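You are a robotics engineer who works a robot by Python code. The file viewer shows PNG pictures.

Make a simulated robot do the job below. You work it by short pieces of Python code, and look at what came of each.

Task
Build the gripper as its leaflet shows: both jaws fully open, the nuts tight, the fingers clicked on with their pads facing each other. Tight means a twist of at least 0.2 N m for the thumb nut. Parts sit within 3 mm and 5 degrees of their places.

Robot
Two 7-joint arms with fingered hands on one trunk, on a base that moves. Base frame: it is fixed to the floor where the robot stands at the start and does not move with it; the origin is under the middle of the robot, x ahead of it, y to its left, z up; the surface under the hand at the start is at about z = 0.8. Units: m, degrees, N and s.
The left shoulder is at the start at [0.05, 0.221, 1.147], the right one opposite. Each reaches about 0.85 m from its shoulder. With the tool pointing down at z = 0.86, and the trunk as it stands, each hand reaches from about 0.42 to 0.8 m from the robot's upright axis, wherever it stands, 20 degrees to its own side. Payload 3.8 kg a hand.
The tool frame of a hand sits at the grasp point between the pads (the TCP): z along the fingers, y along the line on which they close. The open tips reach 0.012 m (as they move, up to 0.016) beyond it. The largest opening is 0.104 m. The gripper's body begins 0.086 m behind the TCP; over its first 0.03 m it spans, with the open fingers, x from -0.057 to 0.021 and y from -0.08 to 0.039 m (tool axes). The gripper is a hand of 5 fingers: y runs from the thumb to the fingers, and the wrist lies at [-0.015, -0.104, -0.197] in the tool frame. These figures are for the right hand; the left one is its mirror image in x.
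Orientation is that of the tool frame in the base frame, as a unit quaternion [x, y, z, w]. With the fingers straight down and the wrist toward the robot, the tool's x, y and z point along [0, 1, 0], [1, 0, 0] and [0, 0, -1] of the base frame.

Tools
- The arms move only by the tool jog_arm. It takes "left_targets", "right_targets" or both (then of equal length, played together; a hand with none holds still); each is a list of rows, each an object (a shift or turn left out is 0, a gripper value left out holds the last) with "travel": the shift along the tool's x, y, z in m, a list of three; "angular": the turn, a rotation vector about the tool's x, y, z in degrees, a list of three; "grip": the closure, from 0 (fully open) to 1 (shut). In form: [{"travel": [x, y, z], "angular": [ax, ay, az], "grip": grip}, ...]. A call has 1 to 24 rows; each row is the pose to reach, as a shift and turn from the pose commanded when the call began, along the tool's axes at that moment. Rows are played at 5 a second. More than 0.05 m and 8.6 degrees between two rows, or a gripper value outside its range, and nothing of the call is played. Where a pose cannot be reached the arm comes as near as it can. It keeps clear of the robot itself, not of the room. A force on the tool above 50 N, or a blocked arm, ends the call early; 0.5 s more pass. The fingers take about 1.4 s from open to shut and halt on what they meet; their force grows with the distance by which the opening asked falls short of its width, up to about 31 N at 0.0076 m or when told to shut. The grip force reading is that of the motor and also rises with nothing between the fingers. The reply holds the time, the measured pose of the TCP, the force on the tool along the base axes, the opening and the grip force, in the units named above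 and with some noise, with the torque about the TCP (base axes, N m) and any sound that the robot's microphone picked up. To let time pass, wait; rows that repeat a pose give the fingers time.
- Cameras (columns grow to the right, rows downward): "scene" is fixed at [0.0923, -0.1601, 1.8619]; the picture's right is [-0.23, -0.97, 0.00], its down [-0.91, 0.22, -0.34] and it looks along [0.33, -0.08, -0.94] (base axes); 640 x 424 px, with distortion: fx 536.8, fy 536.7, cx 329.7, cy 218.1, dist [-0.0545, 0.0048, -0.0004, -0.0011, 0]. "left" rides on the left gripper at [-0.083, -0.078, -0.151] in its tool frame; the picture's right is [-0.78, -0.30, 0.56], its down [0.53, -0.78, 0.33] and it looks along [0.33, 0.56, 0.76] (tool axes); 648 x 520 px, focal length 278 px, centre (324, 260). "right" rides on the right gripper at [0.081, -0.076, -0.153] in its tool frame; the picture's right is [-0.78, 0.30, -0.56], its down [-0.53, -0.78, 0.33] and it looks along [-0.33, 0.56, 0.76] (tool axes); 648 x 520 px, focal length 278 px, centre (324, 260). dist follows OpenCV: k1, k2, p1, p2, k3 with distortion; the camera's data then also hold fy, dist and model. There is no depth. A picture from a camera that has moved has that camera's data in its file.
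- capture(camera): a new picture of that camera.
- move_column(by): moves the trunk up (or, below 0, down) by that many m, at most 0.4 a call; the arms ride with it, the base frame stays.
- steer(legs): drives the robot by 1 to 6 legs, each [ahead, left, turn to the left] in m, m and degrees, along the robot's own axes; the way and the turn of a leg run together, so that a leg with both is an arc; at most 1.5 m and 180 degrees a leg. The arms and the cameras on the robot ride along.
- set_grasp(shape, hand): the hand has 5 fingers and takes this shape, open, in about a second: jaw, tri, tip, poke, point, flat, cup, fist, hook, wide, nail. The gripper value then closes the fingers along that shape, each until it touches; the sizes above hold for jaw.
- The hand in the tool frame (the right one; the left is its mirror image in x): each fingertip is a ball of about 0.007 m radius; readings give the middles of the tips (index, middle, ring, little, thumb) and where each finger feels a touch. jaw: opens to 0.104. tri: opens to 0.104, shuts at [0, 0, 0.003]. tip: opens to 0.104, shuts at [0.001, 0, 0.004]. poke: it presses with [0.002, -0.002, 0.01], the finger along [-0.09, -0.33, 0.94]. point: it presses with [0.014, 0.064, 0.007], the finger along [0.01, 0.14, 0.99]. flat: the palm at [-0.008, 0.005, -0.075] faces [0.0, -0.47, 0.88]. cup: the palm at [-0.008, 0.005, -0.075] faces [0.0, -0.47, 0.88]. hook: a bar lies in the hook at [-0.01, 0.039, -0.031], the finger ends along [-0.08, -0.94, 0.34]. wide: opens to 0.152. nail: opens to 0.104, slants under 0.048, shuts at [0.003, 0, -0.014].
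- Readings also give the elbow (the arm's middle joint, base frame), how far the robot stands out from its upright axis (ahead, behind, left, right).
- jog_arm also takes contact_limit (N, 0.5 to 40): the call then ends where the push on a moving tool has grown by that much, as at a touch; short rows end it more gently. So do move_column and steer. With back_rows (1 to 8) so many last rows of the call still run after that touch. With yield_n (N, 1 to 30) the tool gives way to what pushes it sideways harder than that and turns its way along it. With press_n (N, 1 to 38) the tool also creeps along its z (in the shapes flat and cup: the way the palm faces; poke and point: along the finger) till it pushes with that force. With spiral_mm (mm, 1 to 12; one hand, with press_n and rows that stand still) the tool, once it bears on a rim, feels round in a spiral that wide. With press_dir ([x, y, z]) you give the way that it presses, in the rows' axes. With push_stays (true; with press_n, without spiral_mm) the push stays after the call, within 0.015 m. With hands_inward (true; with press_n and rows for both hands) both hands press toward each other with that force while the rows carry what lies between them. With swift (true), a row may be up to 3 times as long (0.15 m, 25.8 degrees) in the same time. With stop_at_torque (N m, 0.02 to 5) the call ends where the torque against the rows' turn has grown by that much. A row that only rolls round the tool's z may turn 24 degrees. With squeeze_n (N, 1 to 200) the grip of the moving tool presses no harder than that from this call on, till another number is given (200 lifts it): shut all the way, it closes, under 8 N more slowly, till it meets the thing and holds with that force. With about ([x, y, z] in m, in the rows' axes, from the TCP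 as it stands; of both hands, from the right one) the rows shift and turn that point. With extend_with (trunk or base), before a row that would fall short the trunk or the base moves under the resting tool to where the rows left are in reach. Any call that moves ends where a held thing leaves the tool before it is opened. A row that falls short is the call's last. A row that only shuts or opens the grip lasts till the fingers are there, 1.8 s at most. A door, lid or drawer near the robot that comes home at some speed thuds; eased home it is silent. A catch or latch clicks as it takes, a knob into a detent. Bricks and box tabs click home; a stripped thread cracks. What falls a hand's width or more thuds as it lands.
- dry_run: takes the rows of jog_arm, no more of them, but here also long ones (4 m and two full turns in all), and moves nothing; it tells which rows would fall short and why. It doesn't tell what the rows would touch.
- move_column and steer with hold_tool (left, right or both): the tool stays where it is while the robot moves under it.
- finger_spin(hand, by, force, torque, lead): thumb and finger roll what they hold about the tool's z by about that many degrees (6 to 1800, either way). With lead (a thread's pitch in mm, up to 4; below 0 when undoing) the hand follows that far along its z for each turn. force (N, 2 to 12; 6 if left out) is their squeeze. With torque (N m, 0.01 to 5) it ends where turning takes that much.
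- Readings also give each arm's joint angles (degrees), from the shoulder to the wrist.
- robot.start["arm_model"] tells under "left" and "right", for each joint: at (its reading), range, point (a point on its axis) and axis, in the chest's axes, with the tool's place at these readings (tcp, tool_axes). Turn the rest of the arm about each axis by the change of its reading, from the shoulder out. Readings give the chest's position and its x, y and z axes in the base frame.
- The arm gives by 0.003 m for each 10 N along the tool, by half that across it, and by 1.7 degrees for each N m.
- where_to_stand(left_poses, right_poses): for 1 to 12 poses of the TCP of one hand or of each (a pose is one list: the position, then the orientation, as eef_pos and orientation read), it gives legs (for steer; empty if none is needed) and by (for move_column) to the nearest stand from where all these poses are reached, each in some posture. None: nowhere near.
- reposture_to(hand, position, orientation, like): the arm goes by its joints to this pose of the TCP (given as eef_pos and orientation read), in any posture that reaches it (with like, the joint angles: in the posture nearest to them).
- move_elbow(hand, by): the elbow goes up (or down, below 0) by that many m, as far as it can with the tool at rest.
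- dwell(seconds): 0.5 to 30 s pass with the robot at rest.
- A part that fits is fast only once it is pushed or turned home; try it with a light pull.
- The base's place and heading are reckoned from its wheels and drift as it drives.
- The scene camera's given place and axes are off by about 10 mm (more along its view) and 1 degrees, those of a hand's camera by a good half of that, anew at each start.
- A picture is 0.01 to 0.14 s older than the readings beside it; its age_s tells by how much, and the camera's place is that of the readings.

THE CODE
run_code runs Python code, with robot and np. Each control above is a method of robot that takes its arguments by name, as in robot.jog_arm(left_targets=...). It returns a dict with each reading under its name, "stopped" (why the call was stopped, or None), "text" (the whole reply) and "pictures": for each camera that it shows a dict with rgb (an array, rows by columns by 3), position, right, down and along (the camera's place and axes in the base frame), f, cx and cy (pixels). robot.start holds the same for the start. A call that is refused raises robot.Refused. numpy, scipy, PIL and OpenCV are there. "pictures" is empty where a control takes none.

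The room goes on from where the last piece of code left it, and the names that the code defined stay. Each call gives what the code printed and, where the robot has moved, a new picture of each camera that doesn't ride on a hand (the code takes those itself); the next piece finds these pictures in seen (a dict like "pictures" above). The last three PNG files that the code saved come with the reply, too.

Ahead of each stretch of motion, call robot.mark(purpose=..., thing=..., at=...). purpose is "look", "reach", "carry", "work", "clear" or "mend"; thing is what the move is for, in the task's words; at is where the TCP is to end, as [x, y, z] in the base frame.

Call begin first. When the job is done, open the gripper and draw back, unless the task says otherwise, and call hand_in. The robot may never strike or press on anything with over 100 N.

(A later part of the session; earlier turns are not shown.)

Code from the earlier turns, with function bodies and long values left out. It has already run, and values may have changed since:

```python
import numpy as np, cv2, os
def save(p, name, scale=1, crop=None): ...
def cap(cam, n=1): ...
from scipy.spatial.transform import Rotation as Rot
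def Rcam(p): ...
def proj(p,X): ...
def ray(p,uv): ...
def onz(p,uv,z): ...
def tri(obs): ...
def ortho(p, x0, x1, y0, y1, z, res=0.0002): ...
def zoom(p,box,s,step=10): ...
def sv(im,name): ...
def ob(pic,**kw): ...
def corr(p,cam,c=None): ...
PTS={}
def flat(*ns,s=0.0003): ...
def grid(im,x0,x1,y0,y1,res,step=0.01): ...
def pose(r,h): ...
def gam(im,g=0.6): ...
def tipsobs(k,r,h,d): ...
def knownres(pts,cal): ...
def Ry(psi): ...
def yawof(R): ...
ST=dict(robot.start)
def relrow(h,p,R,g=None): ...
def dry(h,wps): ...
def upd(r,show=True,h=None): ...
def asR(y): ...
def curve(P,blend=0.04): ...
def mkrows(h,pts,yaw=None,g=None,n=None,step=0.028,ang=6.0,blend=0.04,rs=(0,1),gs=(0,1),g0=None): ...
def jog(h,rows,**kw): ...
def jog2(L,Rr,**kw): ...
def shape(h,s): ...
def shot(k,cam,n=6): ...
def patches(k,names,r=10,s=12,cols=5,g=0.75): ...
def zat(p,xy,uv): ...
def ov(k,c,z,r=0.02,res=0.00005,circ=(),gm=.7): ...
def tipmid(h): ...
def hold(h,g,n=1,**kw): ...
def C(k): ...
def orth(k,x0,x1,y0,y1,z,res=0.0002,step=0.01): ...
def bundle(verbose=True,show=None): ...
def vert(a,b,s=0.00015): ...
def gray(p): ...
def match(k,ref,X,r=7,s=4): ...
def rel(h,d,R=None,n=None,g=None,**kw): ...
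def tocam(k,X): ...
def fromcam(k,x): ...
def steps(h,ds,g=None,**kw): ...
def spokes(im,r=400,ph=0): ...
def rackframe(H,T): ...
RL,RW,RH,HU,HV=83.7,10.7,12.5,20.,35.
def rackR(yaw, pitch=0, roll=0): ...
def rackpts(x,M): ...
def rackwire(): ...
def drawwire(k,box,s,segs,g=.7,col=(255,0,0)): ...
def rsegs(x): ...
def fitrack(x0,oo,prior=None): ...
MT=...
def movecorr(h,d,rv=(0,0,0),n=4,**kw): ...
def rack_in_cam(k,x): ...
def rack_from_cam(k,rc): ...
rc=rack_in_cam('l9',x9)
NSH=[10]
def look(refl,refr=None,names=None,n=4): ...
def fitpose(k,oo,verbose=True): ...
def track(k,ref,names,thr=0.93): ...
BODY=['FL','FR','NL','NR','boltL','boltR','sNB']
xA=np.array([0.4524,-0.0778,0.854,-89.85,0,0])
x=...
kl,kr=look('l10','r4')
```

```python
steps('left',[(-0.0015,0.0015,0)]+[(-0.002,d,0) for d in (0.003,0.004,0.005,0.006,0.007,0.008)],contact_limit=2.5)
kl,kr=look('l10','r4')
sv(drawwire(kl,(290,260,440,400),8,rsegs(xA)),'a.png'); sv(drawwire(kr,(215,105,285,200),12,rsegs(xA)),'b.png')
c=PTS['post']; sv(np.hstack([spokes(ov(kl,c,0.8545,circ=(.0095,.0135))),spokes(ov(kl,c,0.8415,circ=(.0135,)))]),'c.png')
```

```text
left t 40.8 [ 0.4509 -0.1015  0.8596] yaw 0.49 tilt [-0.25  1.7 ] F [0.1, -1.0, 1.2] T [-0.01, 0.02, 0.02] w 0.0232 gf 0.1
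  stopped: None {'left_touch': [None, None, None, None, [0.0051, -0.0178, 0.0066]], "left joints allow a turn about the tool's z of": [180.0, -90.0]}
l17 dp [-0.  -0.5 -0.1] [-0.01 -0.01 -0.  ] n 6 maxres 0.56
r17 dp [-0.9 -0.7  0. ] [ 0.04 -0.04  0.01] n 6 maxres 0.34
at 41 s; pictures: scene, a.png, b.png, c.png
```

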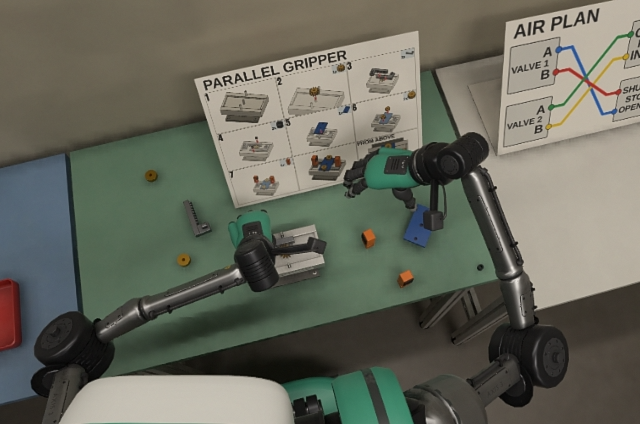

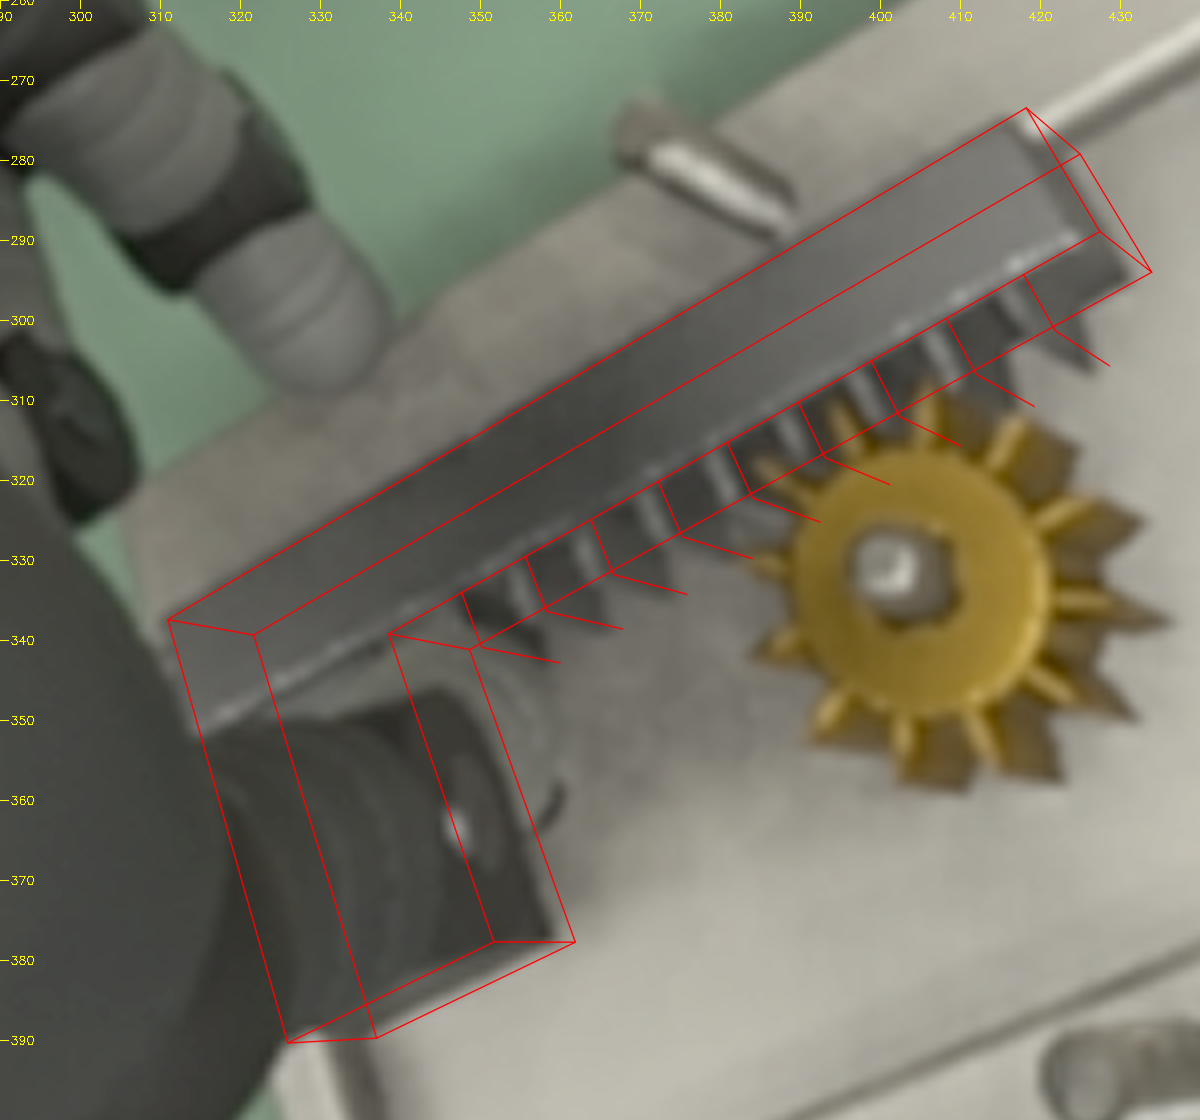

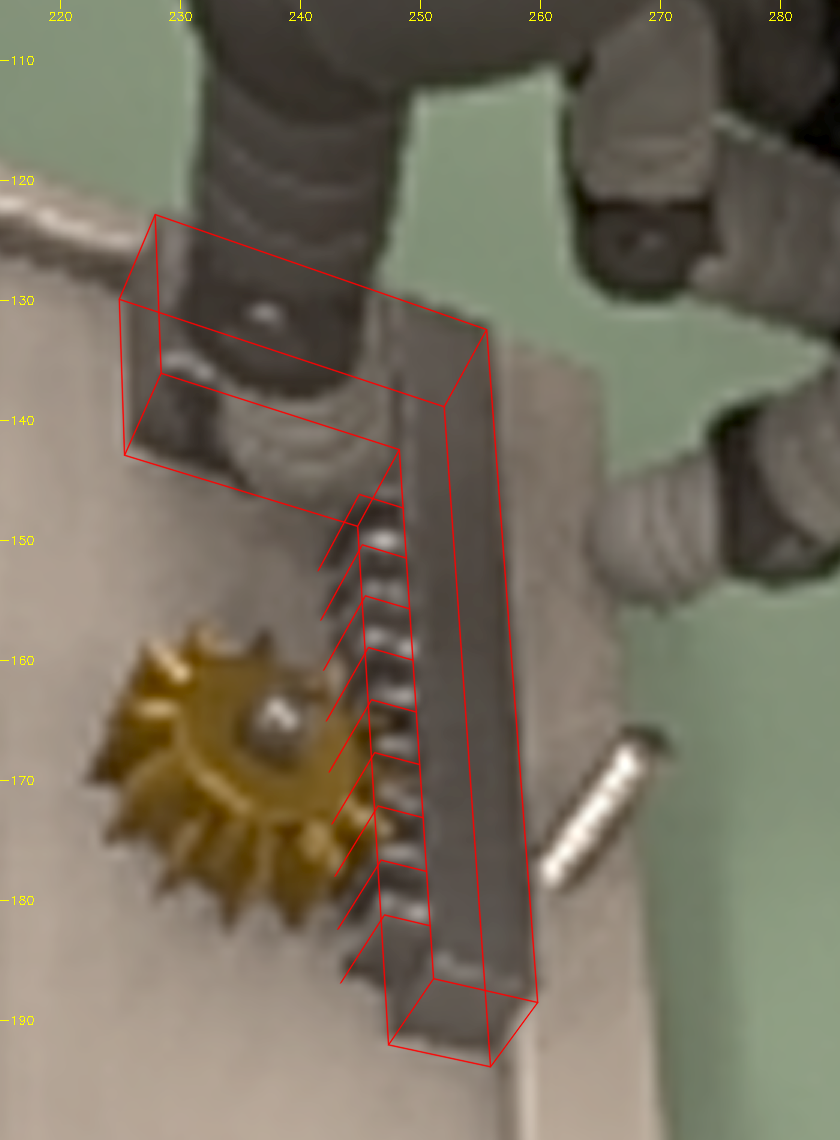

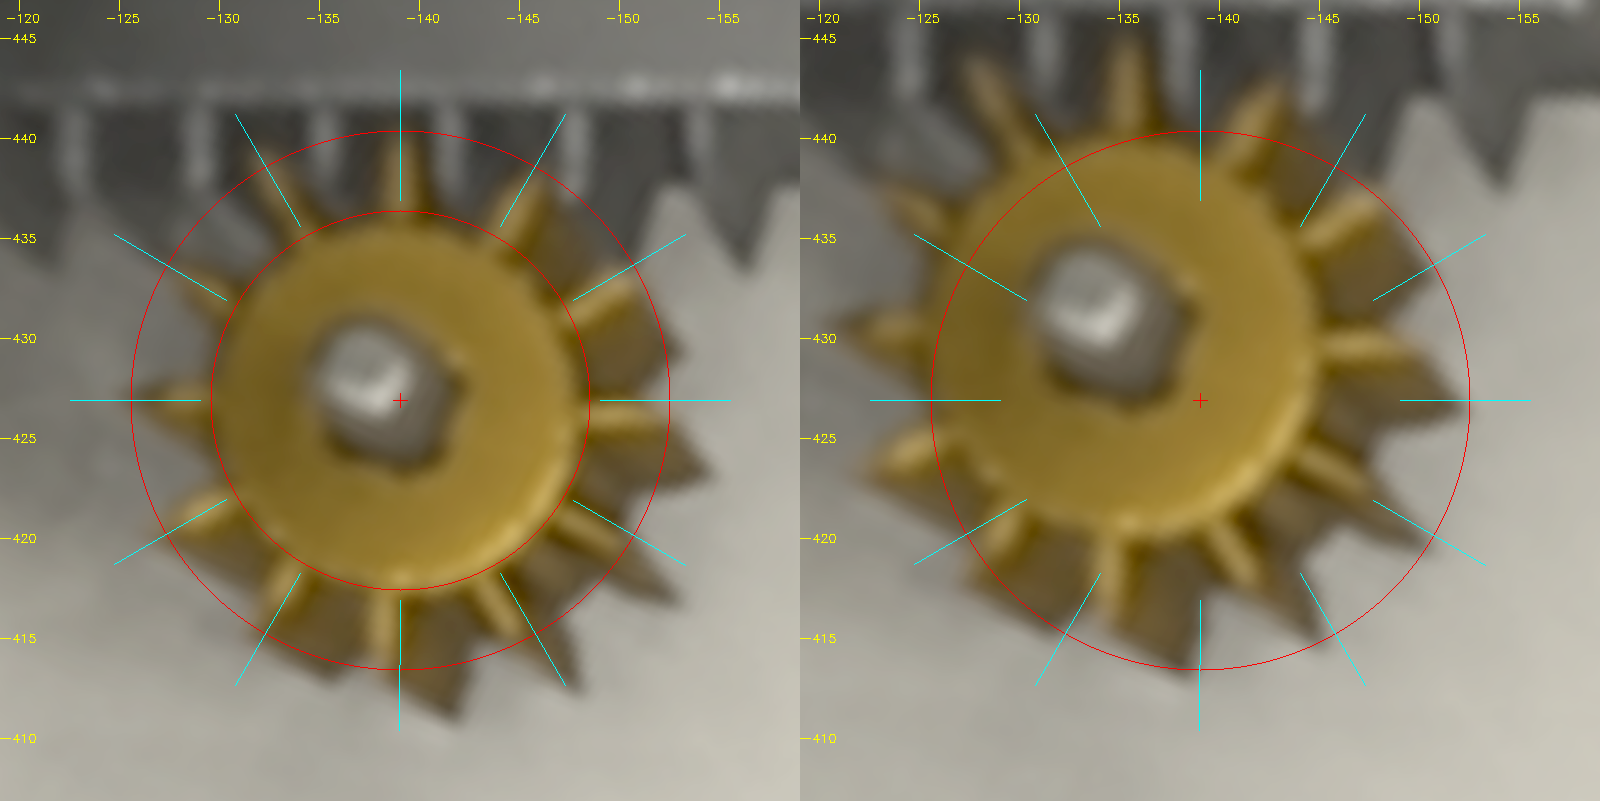

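```python
uB,vB=rackframe(PTS['Bhead'],PTS['Btail'])
PB=PTS['Bhead']+0.0305*uB+0.0085*vB; yB=np.degrees(np.arctan2(vB[1],vB[0])); print(PB,yB)
robot.mark(purpose='reach',thing='second jaw rack',at=[PB[0],PB[1],0.814])
t,_=pose(ST,'left')
steps('left',[(-0.0005,-0.003,0.001),(-0.0005,-0.004,0.008),(-0.0005,-0.004,0.02)])
t,_=pose(ST,'left')
rows=mkrows('left',[t+[0,0,0.025],(PB[0],PB[1],0.895),(PB[0],PB[1],0.842)],yB,g=0.71,blend=0.03,rs=(0.05,0.9),ang=7)
print(len(rows),robot.dry_run(left_targets=rows)['text'])
jog('left',rows)
a=shot('l18','left'); shot('r18','right'); b=track('r18','r4',BODY)
xB0=np.r_[PTS['Bhead'],8.66,0,0]
xA=np.array([0.4526,-0.0763,0.854,-89.85,0,0])
sv(drawwire('l18',(230,230,470,420),5,rsegs(xB0)),'a.png'); sv(drawwire('r18',(205,105,285,200),12,rsegs(xA)),'b.png')
```

```text
[0.5497 0.0347 0.8135] -81.36285983247534
left t 41.9 [ 0.4504 -0.1036  0.8796] yaw 0.49 tilt [-0.17  1.78] F [0.5, 0.7, 0.5] T [0.01, 0.0, 0.0] w 0.0236 gf 0.1
  stopped: None {"left joints allow a turn about the tool's z of": [180.0, -90.0]}
15 every row is in reach
left fingertips at the last pose, as now bent (base frame): [[0.552, 0.015, 0.839], [0.557, 0.038, 0.89], [0.572, 0.044, 0.899], [0.583, 0.046, 0.905], [0.546, 0.053, 0.84]]
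left t 45.3 [0.5485 0.0324 0.843 ] yaw -81.17 tilt [0.22 0.13] F [0.9, -0.6, -0.5] T [0.02, -0.03, -0.01] w 0.0297 gf 0.1
  stopped: None {"left joints allow a turn about the tool's z of": [60.0, -200.0]}
r18 dp [-0.8 -0.6 -0. ] [ 0.03 -0.04  0.01] n 6 maxres 0.45
at 45 s; pictures: scene, a.png, b.png
```

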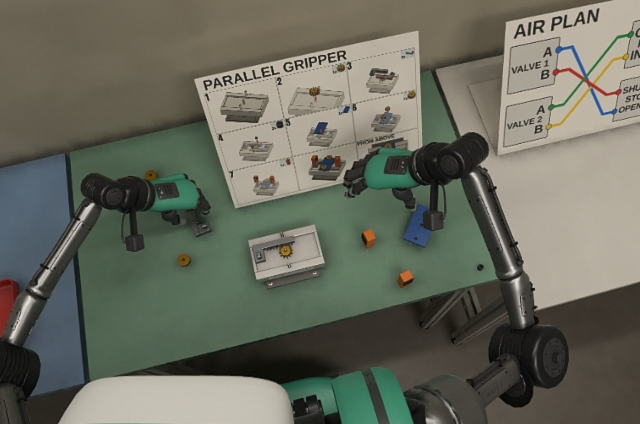

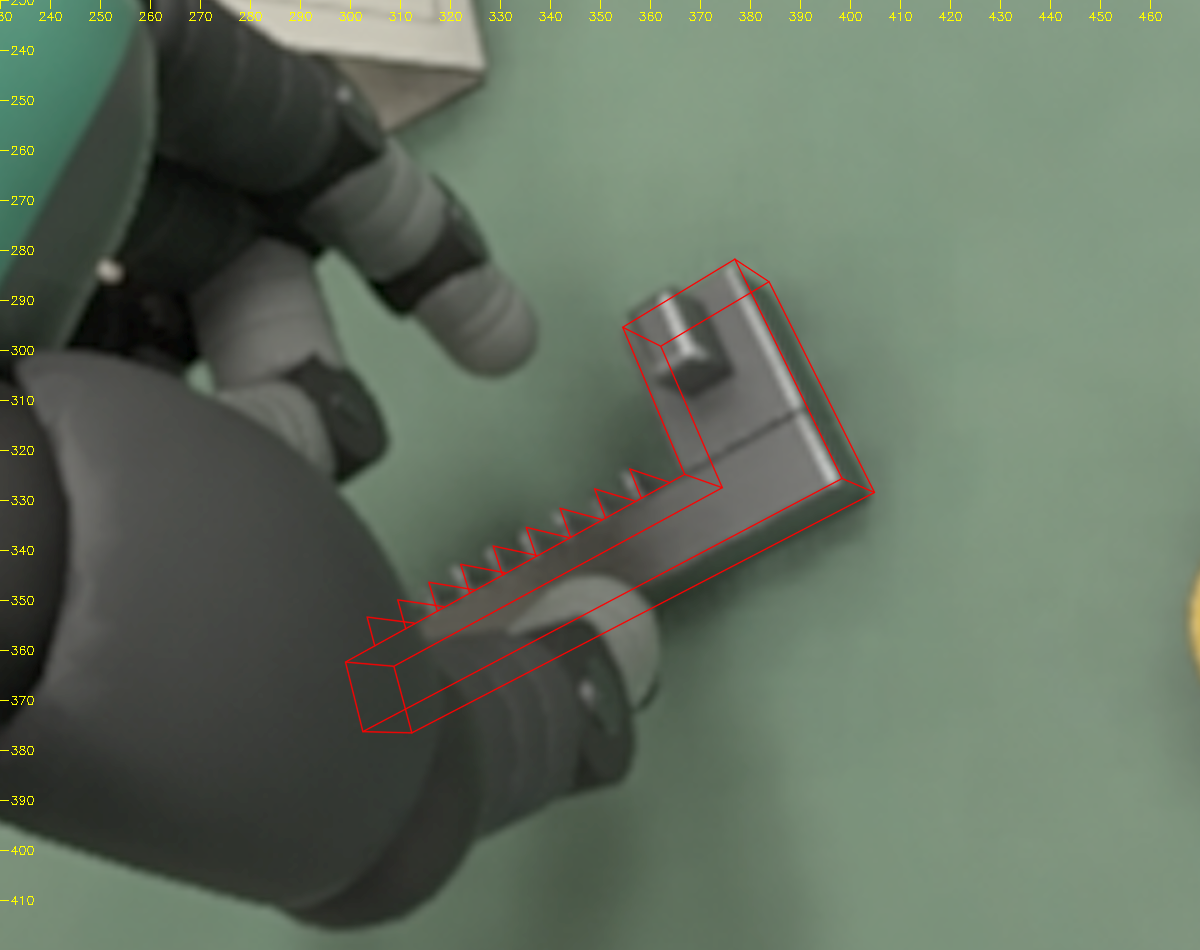

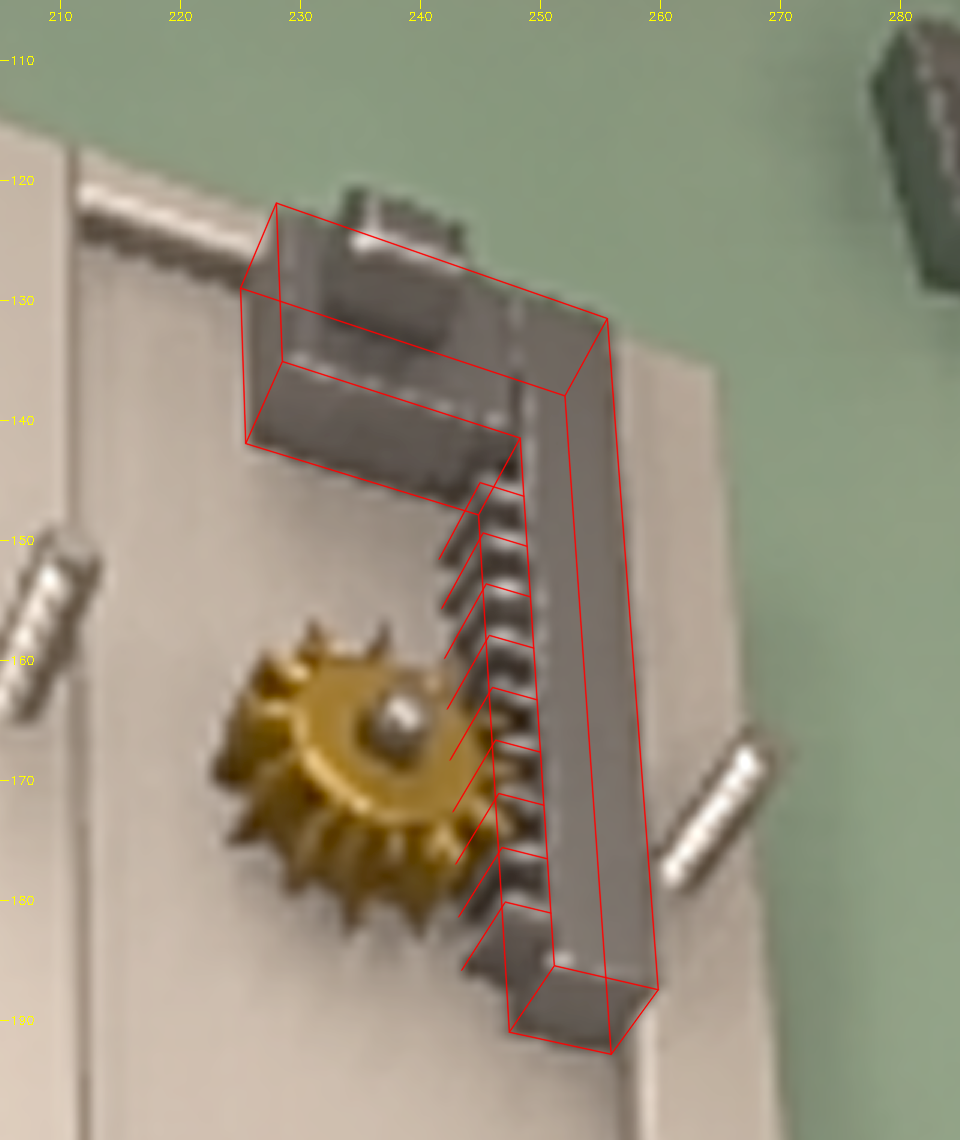

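```python
x18=fitrack(xB0,[('l18',MT['H1'],(398.2,326.2)),('l18',MT['H2'],(376.3,282)),('l18',(HU,RW,0),(366.6,324.6))],[.005,.005,.0003,5,.1,.1])
uB=rackR(*x18[3:])[:,0]; vB=rackR(*x18[3:])[:,1]
PB=x18[:3]+0.0305*uB+0.0085*vB; yB=x18[3]-90; print(PB,yB)
jog('left',mkrows('left',[(PB[0],PB[1],0.8138)],yB,n=4))
hold('left',1.0,squeeze_n=10)
print(np.array(ST['left_fingertips'])[[0,4]])
a=shot('l19','left')
sv(drawwire('l19',(270,240,420,400),7,rsegs(x18)),'a.png')
```

```text
rack [ 0.5185  0.0386  0.8135  8.6366 -0.0001 -0.0011] res [-0.2 -0.3  0.3 -0.  -0.1  0.4]
[0.5499 0.0348 0.8135] -81.3634457104457
left t 46.4 [0.5497 0.0365 0.8125] yaw -81.17 tilt [0.22 0.13] F [1.0, -0.1, -0.6] T [-0.01, 0.02, 0.0] w 0.0297 gf 0.1
  stopped: None {"left joints allow a turn about the tool's z of": [60.0, -200.0]}
left t 49.0 [0.5511 0.0351 0.8137] yaw -81.05 tilt [0.1  0.24] F [-1.3, -0.5, 0.9] T [-0.01, 0.01, 0.03] w 0.012 gf 10.6
  stopped: None {'left_mean force': [-0.07, 0.11, -0.01], 'left_touch': [[-0.0005, 0.0069, 0.0029], None, None, None, [-0.0009, -0.0097, 0.003]], 'right_mean force': [-0.09, 0.02, 0.11], "left joints allow a turn about the tool's z of": [60.0, -200.0]}
[[-0.0013  0.0114  0.0045]
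 [-0.0004 -0.0136  0.0032]]
at 49 s; pictures: scene, a.png
```

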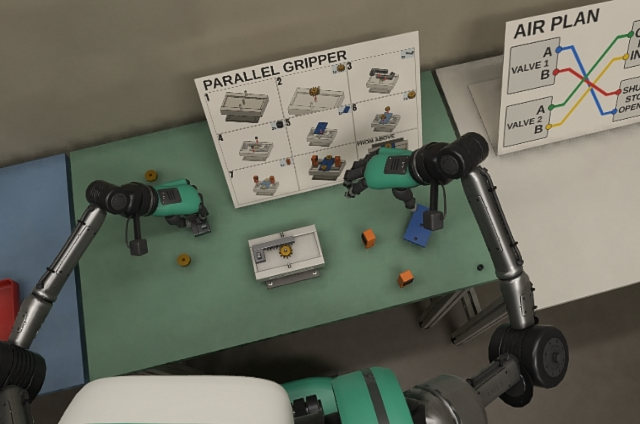

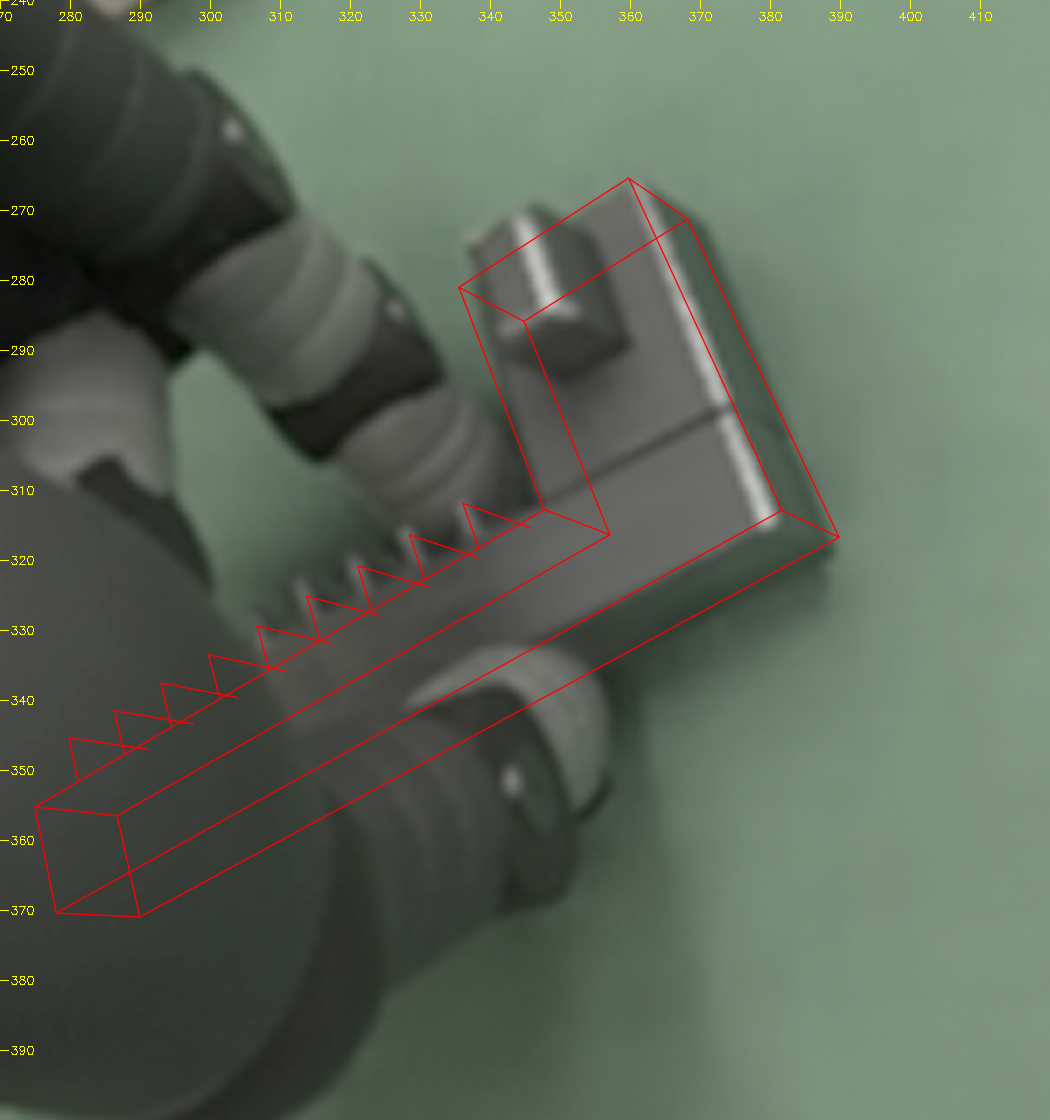

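```python
def tooth(k,v=15.0,w=0): return (27.4+6.283*k,v,w)
x19=fitrack(x18,[('l19',MT['H1'],(380.6,315.5)),('l19',MT['H2'],(361.3,265.8)),('l19',(HU,RW,0),(348,312)),('l19',tooth(4),(306.5,327.4)),('l19',tooth(3),(312.8,322.6)),('l19',(0,0,-RH),(389,319.3))],[.005,.005,.0003,10,.1,.1])
t,R=pose(ST,'left')
dyaw=90.15-x19[3]; Rz=Rot.from_euler('z',dyaw,degrees=True)
OB=np.array([0.4016,-0.2010,0.8865]); tg=OB+Rz.apply(t-x19[:3]); print(tg,yawof(Rz*R))
robot.mark(purpose='carry',thing='second jaw rack',at=[tg[0],tg[1],0.859])
rows=mkrows('left',[t+[0,0,0.085],(tg[0],tg[1],0.92),tg],Rz*R,blend=0.04,rs=(0.12,0.88),step=0.025,ang=7)
print(len(rows),robot.dry_run(left_targets=rows)['text'])
jog('left',rows)
print(ST['left_joint angles'])
shot('l20','left'); shot('r20','right'); track('l20','l9',BODY); track('r20','r4',BODY)
rc=rack_in_cam('l19',x19); x=rack_from_cam('l20',rc); print(x)
sv(drawwire('l20',(260,220,440,400),6,rsegs(x)),'a.png'); sv(drawwire('r20',(175,110,290,240),9,rsegs(x)),'b.png')
```

```text
rack [ 0.5193  0.0397  0.8135  5.1719  0.0022 -0.0007] res [ 0.3 -0.3  0.5 -0.  -0.8  0.7 -0.5 -0.6  0.4  0.5  0.1 -0.4]
[ 0.409  -0.1698  0.8867] 3.9251179446674493
17 every row is in reach
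left fingertips at the last pose, as now bent (base frame): [[0.418, -0.169, 0.884], [0.404, -0.161, 0.946], [0.401, -0.144, 0.953], [0.4, -0.132, 0.958], [0.393, -0.169, 0.885]]
left t 52.8 [ 0.4073 -0.1685  0.8898] yaw 3.56 tilt [-0.56 -0.1 ] F [0.0, 0.0, -2.3] T [0.0, 0.0, 0.0] w 0.0117 gf 9.9
  stopped: None {'left_touch': [[-0.0011, 0.0075, 0.0042], None, None, None, [-0.0011, -0.0094, 0.0025]], "left joints allow a turn about the tool's z of": [180.0, -50.0]}
[79.8, -4.6, -86.6, 95.7, 35.6, -102.4, 96.0]
l20 dp [ 0.7  0.7 -0.4] [-0.01  0.06  0.05] n 2 maxres 0.24
r20 dp [-0.5 -0.7 -0.2] [ 0.04 -0.03  0.  ] n 4 maxres 0.11
[ 0.3992 -0.1984  0.8877 89.7579  0.2209  0.1343]
at 53 s; pictures: scene, a.png, b.png
```

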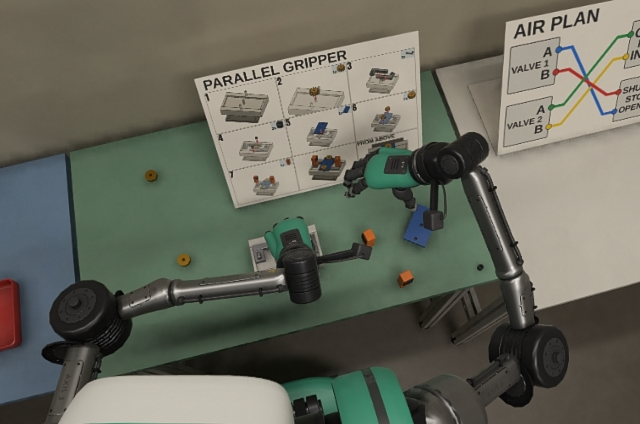

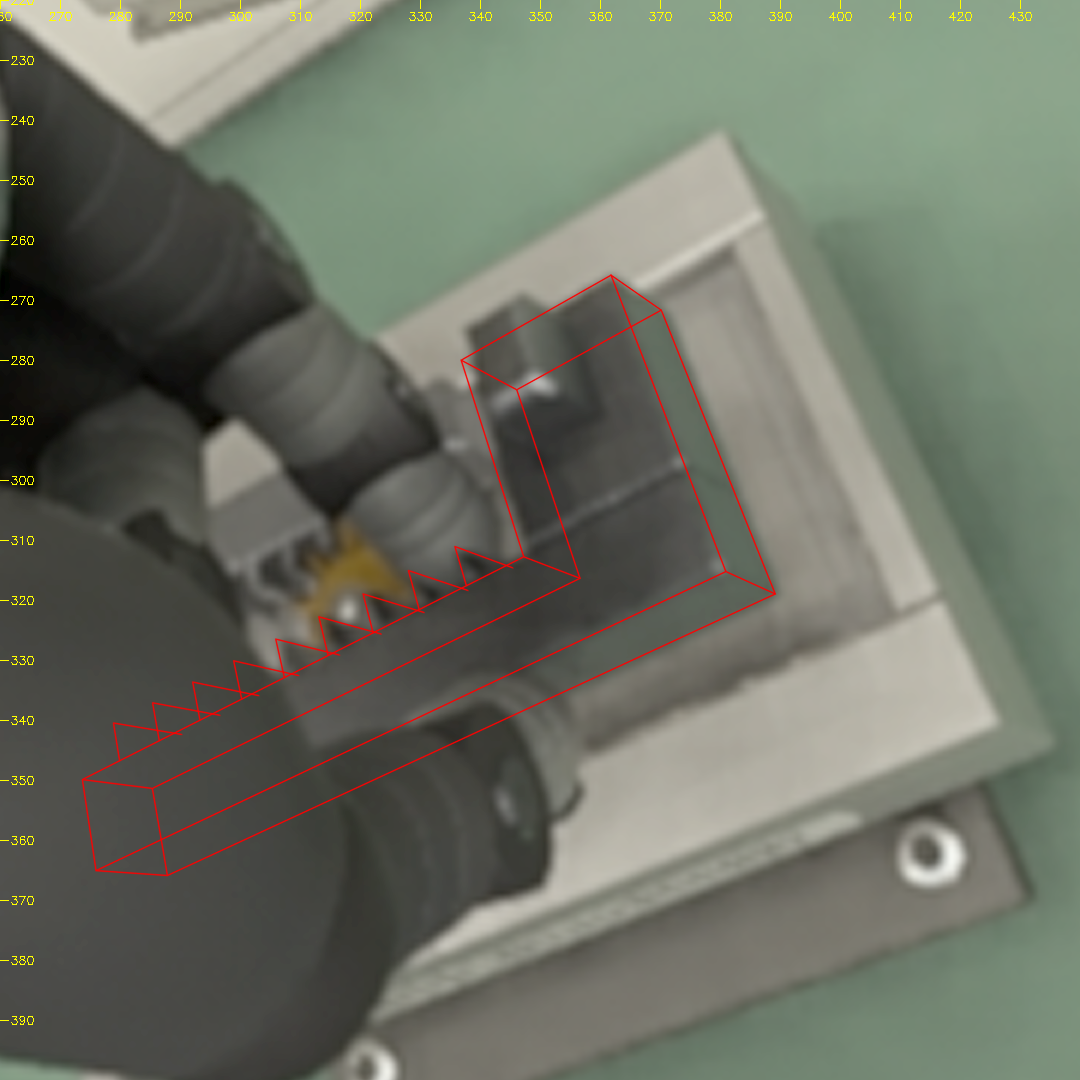

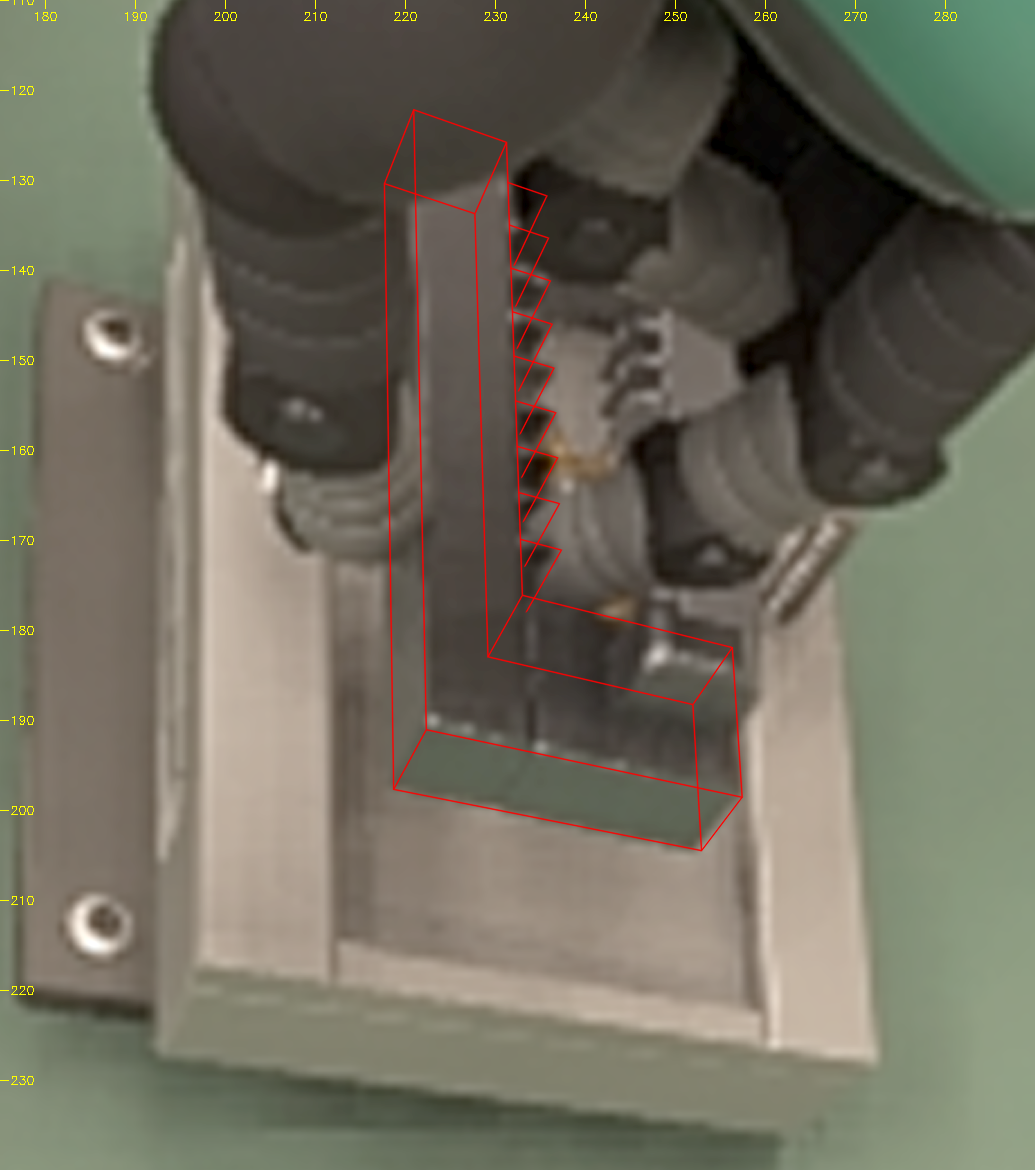

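```python
PTS['JFR']=np.array([.454,-.2055,.8466]); PTS['JNR']=np.array([.400,-.2055,.8466]); PTS['JFL']=np.array([.454,-.073,.8466]); PTS['JNL']=np.array([.400,-.073,.8466])
for n in ['FR','NR','boltR','boltL','JFR','JNR']: print(n,match('l20','l9',PTS[n]),match('l20','l4',PTS[n]))
sv(patches('l20',['FR','NR','boltR','boltL','JNR']),'a.png')
sv(patches('l9',['FR','NR','boltR','boltL','JNR']),'b.png')
```

```text
FR (array([379.9515, 241.6641]), np.float32(0.9802229), array([-0.2075,  0.0786])) (array([379.8956, 241.714 ]), np.float32(0.97001916), array([-0.2633,  0.1285]))
NR (array([426.779 , 340.3537]), np.float32(0.9600837), array([ 0.1146, -0.1226])) (array([426.7358, 340.5041]), np.float32(0.9587943), array([0.0714, 0.0278]))
boltR (array([414.0732, 361.7111]), np.float32(0.69357944), array([ 0.209, -0.169])) (array([414.5202, 361.3806]), np.float32(0.93882227), array([ 0.656 , -0.4995]))
boltL (array([320.8529, 398.3224]), np.float32(0.46181038), array([0.6474, 0.0764])) (array([321.0076, 397.4646]), np.float32(0.899316), array([ 0.8021, -0.7814]))
JFR (array([384.745, 257.711]), np.float32(0.9558156), array([0.1218, 0.0885])) (array([384.4374, 257.3137]), np.float32(0.9309473), array([-0.1858, -0.3089]))
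JNR (array([413.5248, 320.7064]), np.float32(0.9639887), array([ 0.0503, -0.1377])) (array([413.738 , 320.9603]), np.float32(0.97570056), array([0.2635, 0.1162]))
at 53 s; pictures: a.png, b.png
```

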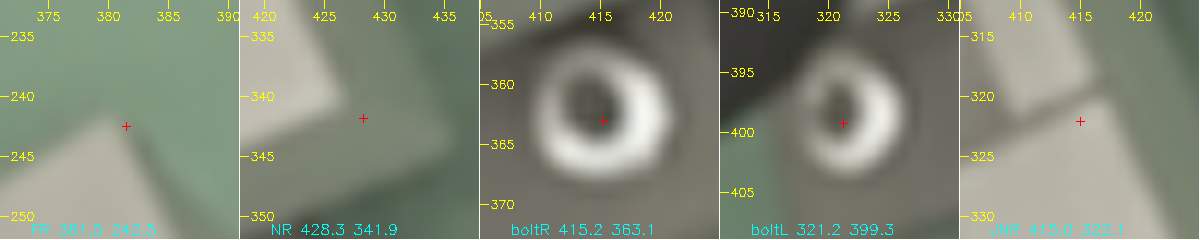

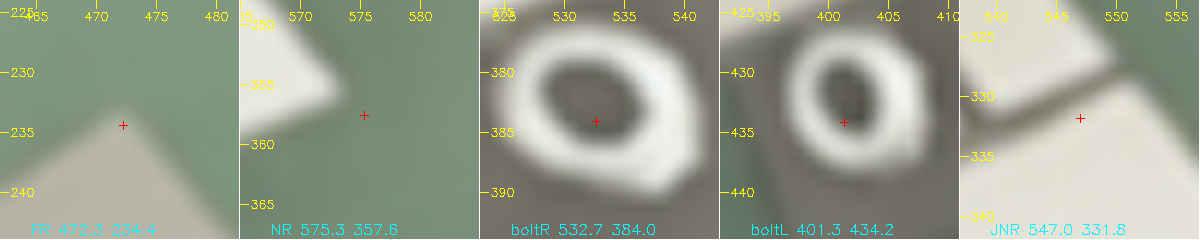

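```python
def patches(k,names,r=10,s=12,cols=5,g=0.75):
    p=C(k); out=[]
    for n in names:
        uv=proj(p,PTS[n])[0] if isinstance(n,str) else np.array(n[1:]); n=n if isinstance(n,str) else n[0]
        u0,v0=np.round(uv).astype(int)
        im=gam(zoom(p,(u0-r,v0-r,u0+r,v0+r),s,step=5),g).copy()
        c=(int(round((uv[0]-u0+r)*s)),int(round((uv[1]-v0+r)*s)))
        cv2.drawMarker(im,c,(255,0,0),cv2.MARKER_CROSS,9,1)
        cv2.putText(im,'%s %.1f %.1f'%(n,uv[0],uv[1]),(30,2*r*s-6),cv2.FONT_HERSHEY_SIMPLEX,.5,(0,255,255),1); im[-1]=255; im[:,-1]=255
        out.append(im)
    while len(out)%cols: out.append(np.zeros_like(out[0]))
    return np.vstack([np.hstack(out[i:i+cols]) for i in range(0,len(out),cols)])
def manual(k,**kw): return fitpose(k,[(PTS[n],np.array(v),0.3) for n,v in kw.items()])
manual('l20',FR=(380.0,241.4),NR=(426.7,340.4),boltR=(414.3,361.5),boltL=(320.7,397.9),JNR=(413.6,320.8))
x=rack_from_cam('l20',rc)
x20=fitrack(x,[('l20',MT['H1'],(380.7,315.3)),('l20',MT['H2'],(361.5,265.8)),('l20',(0,0,-RH),(389,319.2)),('l20',(HU,RW,0),(348,311.8)),
   ('r20',MT['H1'],(222.3,191)),('r20',MT['H2'],(257.2,198.5)),('r20',(0,0,-RH),(218.6,197.6)),('r20',MT['H5'],(252.8,204.3)),('r20',(70,RW,0),tuple(proj(C('r20'),rackpts(x,(70,RW,0)))[0]+[-0.1,0])),('l20',tooth(4),(306.5,327.2))],[.003,.003,.003,2,1,1])
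rc=rack_in_cam('l20',x20)
BODY=['FL','FR','NL','NR','boltL','boltR','sNB','JFR','JNR','JFL','JNL']
def rackcorr(x,tgt,yaw,uref=45):
    P=rackpts(x,(uref,0,-8))[0]; Pt=rackpts(np.r_[tgt,yaw,0,0],(uref,0,-8))[0]
    Rr=Rot.from_matrix(rackR(yaw)@rackR(*x[3:]).T); t,_=pose(ST,'left')
    return Pt-(t+Rr.apply(P-t)),np.degrees(Rr.as_rotvec())
d,rv=rackcorr(x20,[0.4017,-0.2010,0.8700],90.15); print(d,rv)
movecorr('left',d,rv,n=4)
NSH[0]=20
kl,kr=look('l20','r4'); x=rack_from_cam(kl,rc); print(x)
sv(drawwire(kl,(260,220,440,400),6,rsegs(x)),'a.png'); sv(drawwire(kr,(175,110,290,240),9,rsegs(x)),'b.png')
```

```text
l20 dp [ 0.7  0.5 -0.6] [-0.06  0.02  0.08] n 5 maxres 0.36
rack [ 0.3993 -0.1983  0.8877 89.8967  0.1977  0.2489] res [ 0.3 -0.2  0.3  0.1  0.2 -0.3 -0.6  0.9  0.  -0.   0.2 -0.   0.1  0.   0.   0.1 -0.   0.2 -0.3 -0.3]
[ 0.0023 -0.0026 -0.0175] [ 0.1979 -0.2489  0.2537]
left t 54.0 [ 0.4093 -0.1713  0.8707] yaw 4.13 tilt [-0.32 -0.01] F [-0.2, 0.6, -3.0] T [0.01, 0.02, 0.0] w 0.0117 gf 10.1
  stopped: None {'left_touch': [[-0.0011, 0.0071, 0.0043], None, None, None, [-0.0017, -0.0094, 0.0026]], "left joints allow a turn about the tool's z of": [170.0, -50.0]}
l21 dp [-1.   1.2  0.5] [-0.04 -0.05 -0.01] n 5 maxres 0.14
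r21 dp [-0.7 -0.7 -0.1] [ 0.04 -0.04  0.  ] n 4 maxres 0.24
[ 0.4019 -0.2016  0.8703 90.4002  0.1005  0.2446]
at 54 s; pictures: scene, a.png, b.png
```

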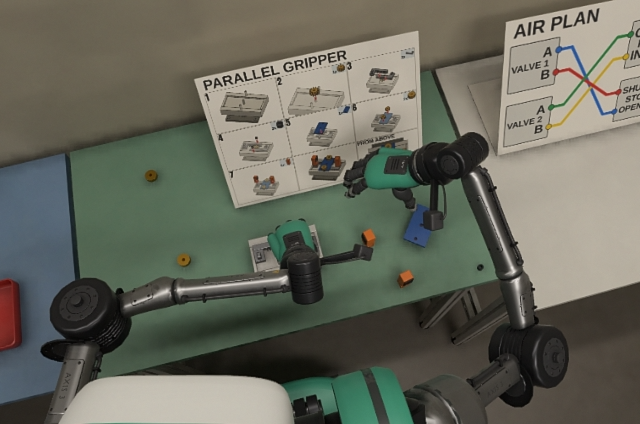

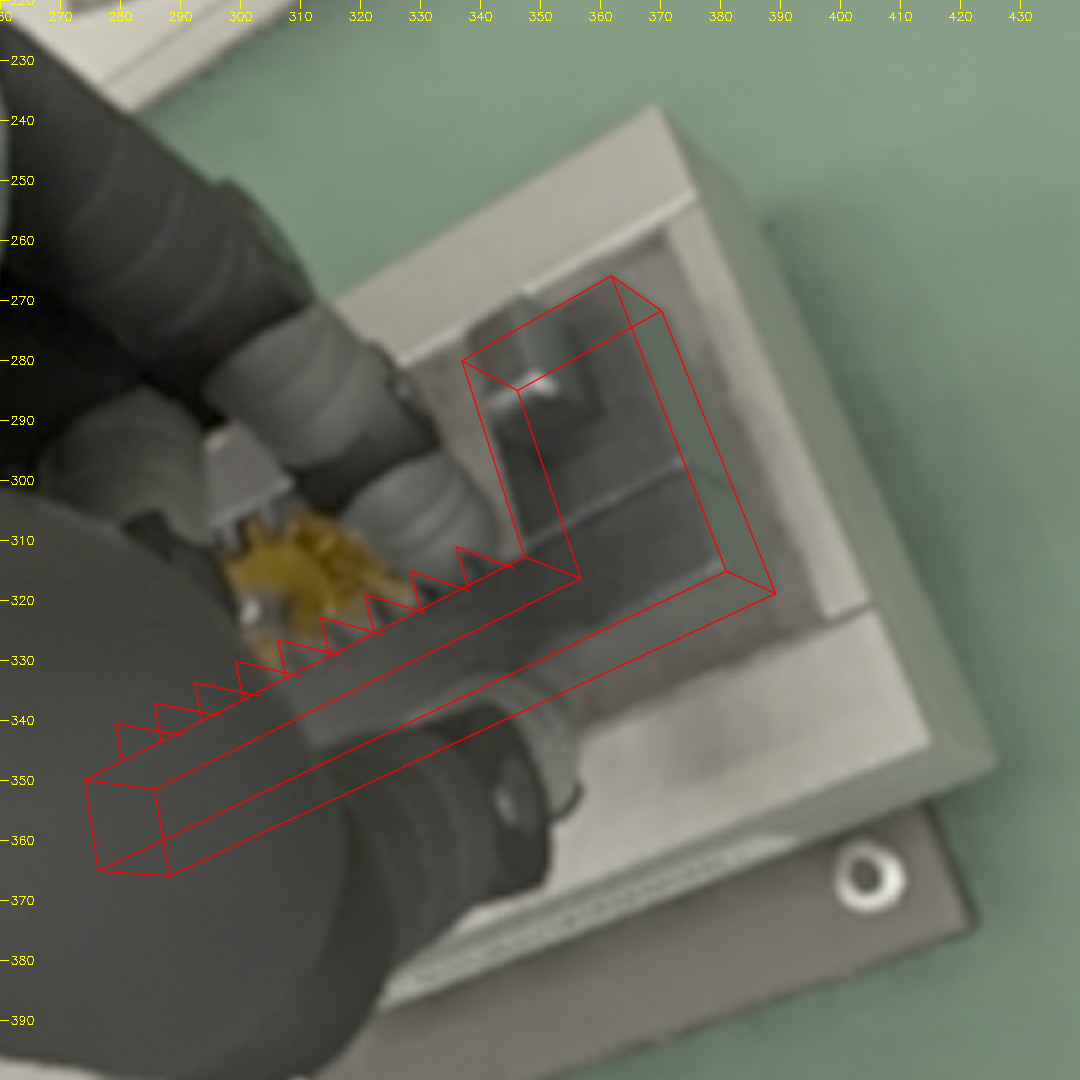

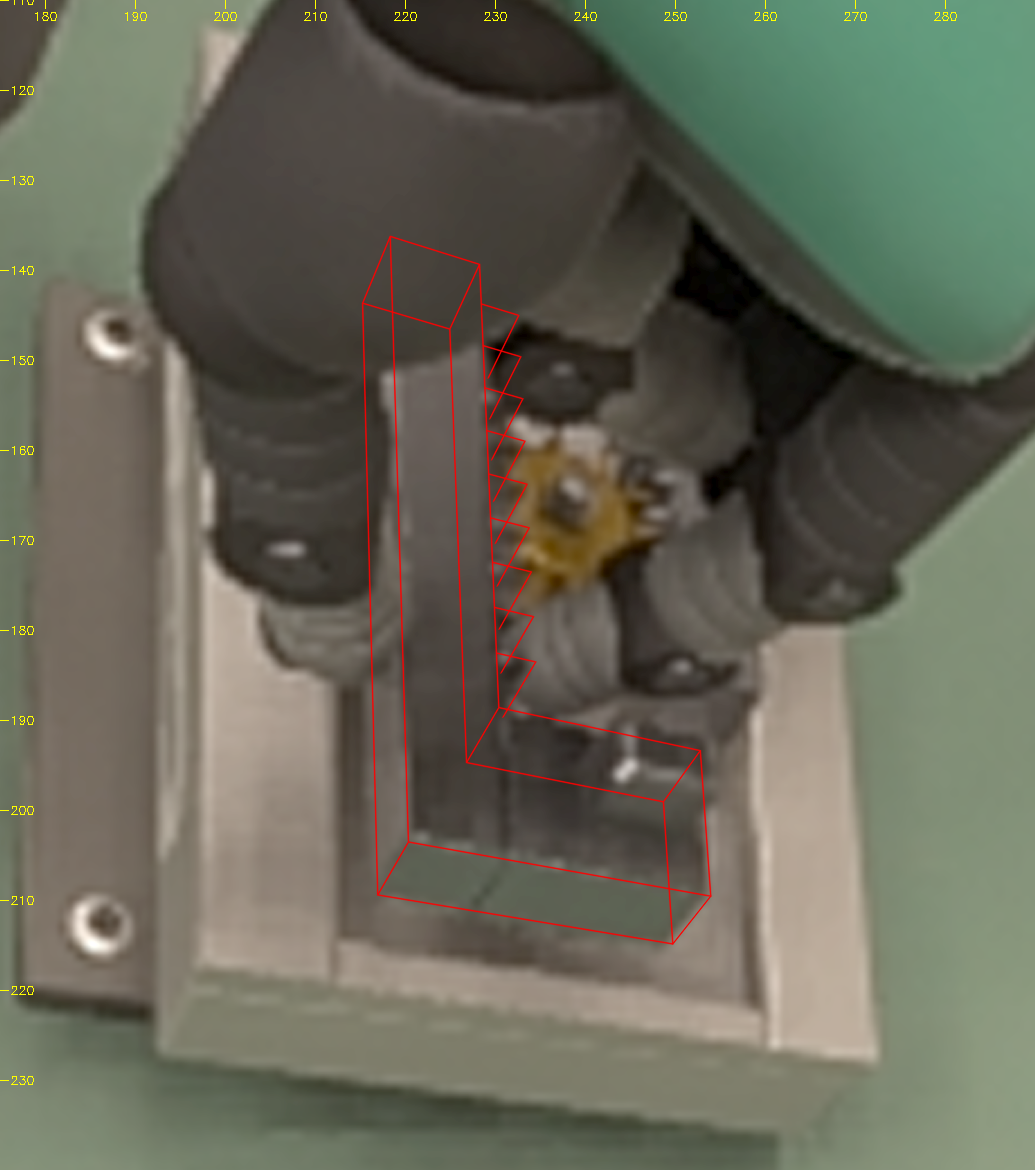

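```python
steps('left',[(0.0001,0.0007,-z) for z in (0.002,0.004,0.006,0.008,0.0095)],contact_limit=3)
kl,kr=look('l21','r4'); x=rack_from_cam(kl,rc); print(x,rackpts(x,(45,0,-8)))
sv(drawwire(kl,(260,220,440,400),6,rsegs(x)),'a.png'); sv(drawwire(kr,(175,110,290,240),9,rsegs(x)),'b.png')
```

```text
left t 55.4 [ 0.4089 -0.1707  0.8607] yaw 3.81 tilt [-0.41  0.07] F [-0.2, -0.2, -1.6] T [-0.01, 0.0, 0.01] w 0.0117 gf 10.2
  stopped: None {'left_touch': [[-0.0002, 0.0068, 0.0038], None, None, None, [-0.001, -0.0082, 0.0026]], "left joints allow a turn about the tool's z of": [170.0, -50.0]}
l22 dp [-0.4  0.6  0.1] [-0.01 -0.03  0.12] n 7 maxres 0.28
r22 dp [-0.8 -0.7 -0.1] [ 0.04 -0.04  0.01] n 4 maxres 0.32
[ 0.4018 -0.2015  0.8598 90.3279  0.2018  0.2762] [[ 0.4016 -0.1565  0.8517]]
at 55 s; pictures: scene, a.png, b.png
```

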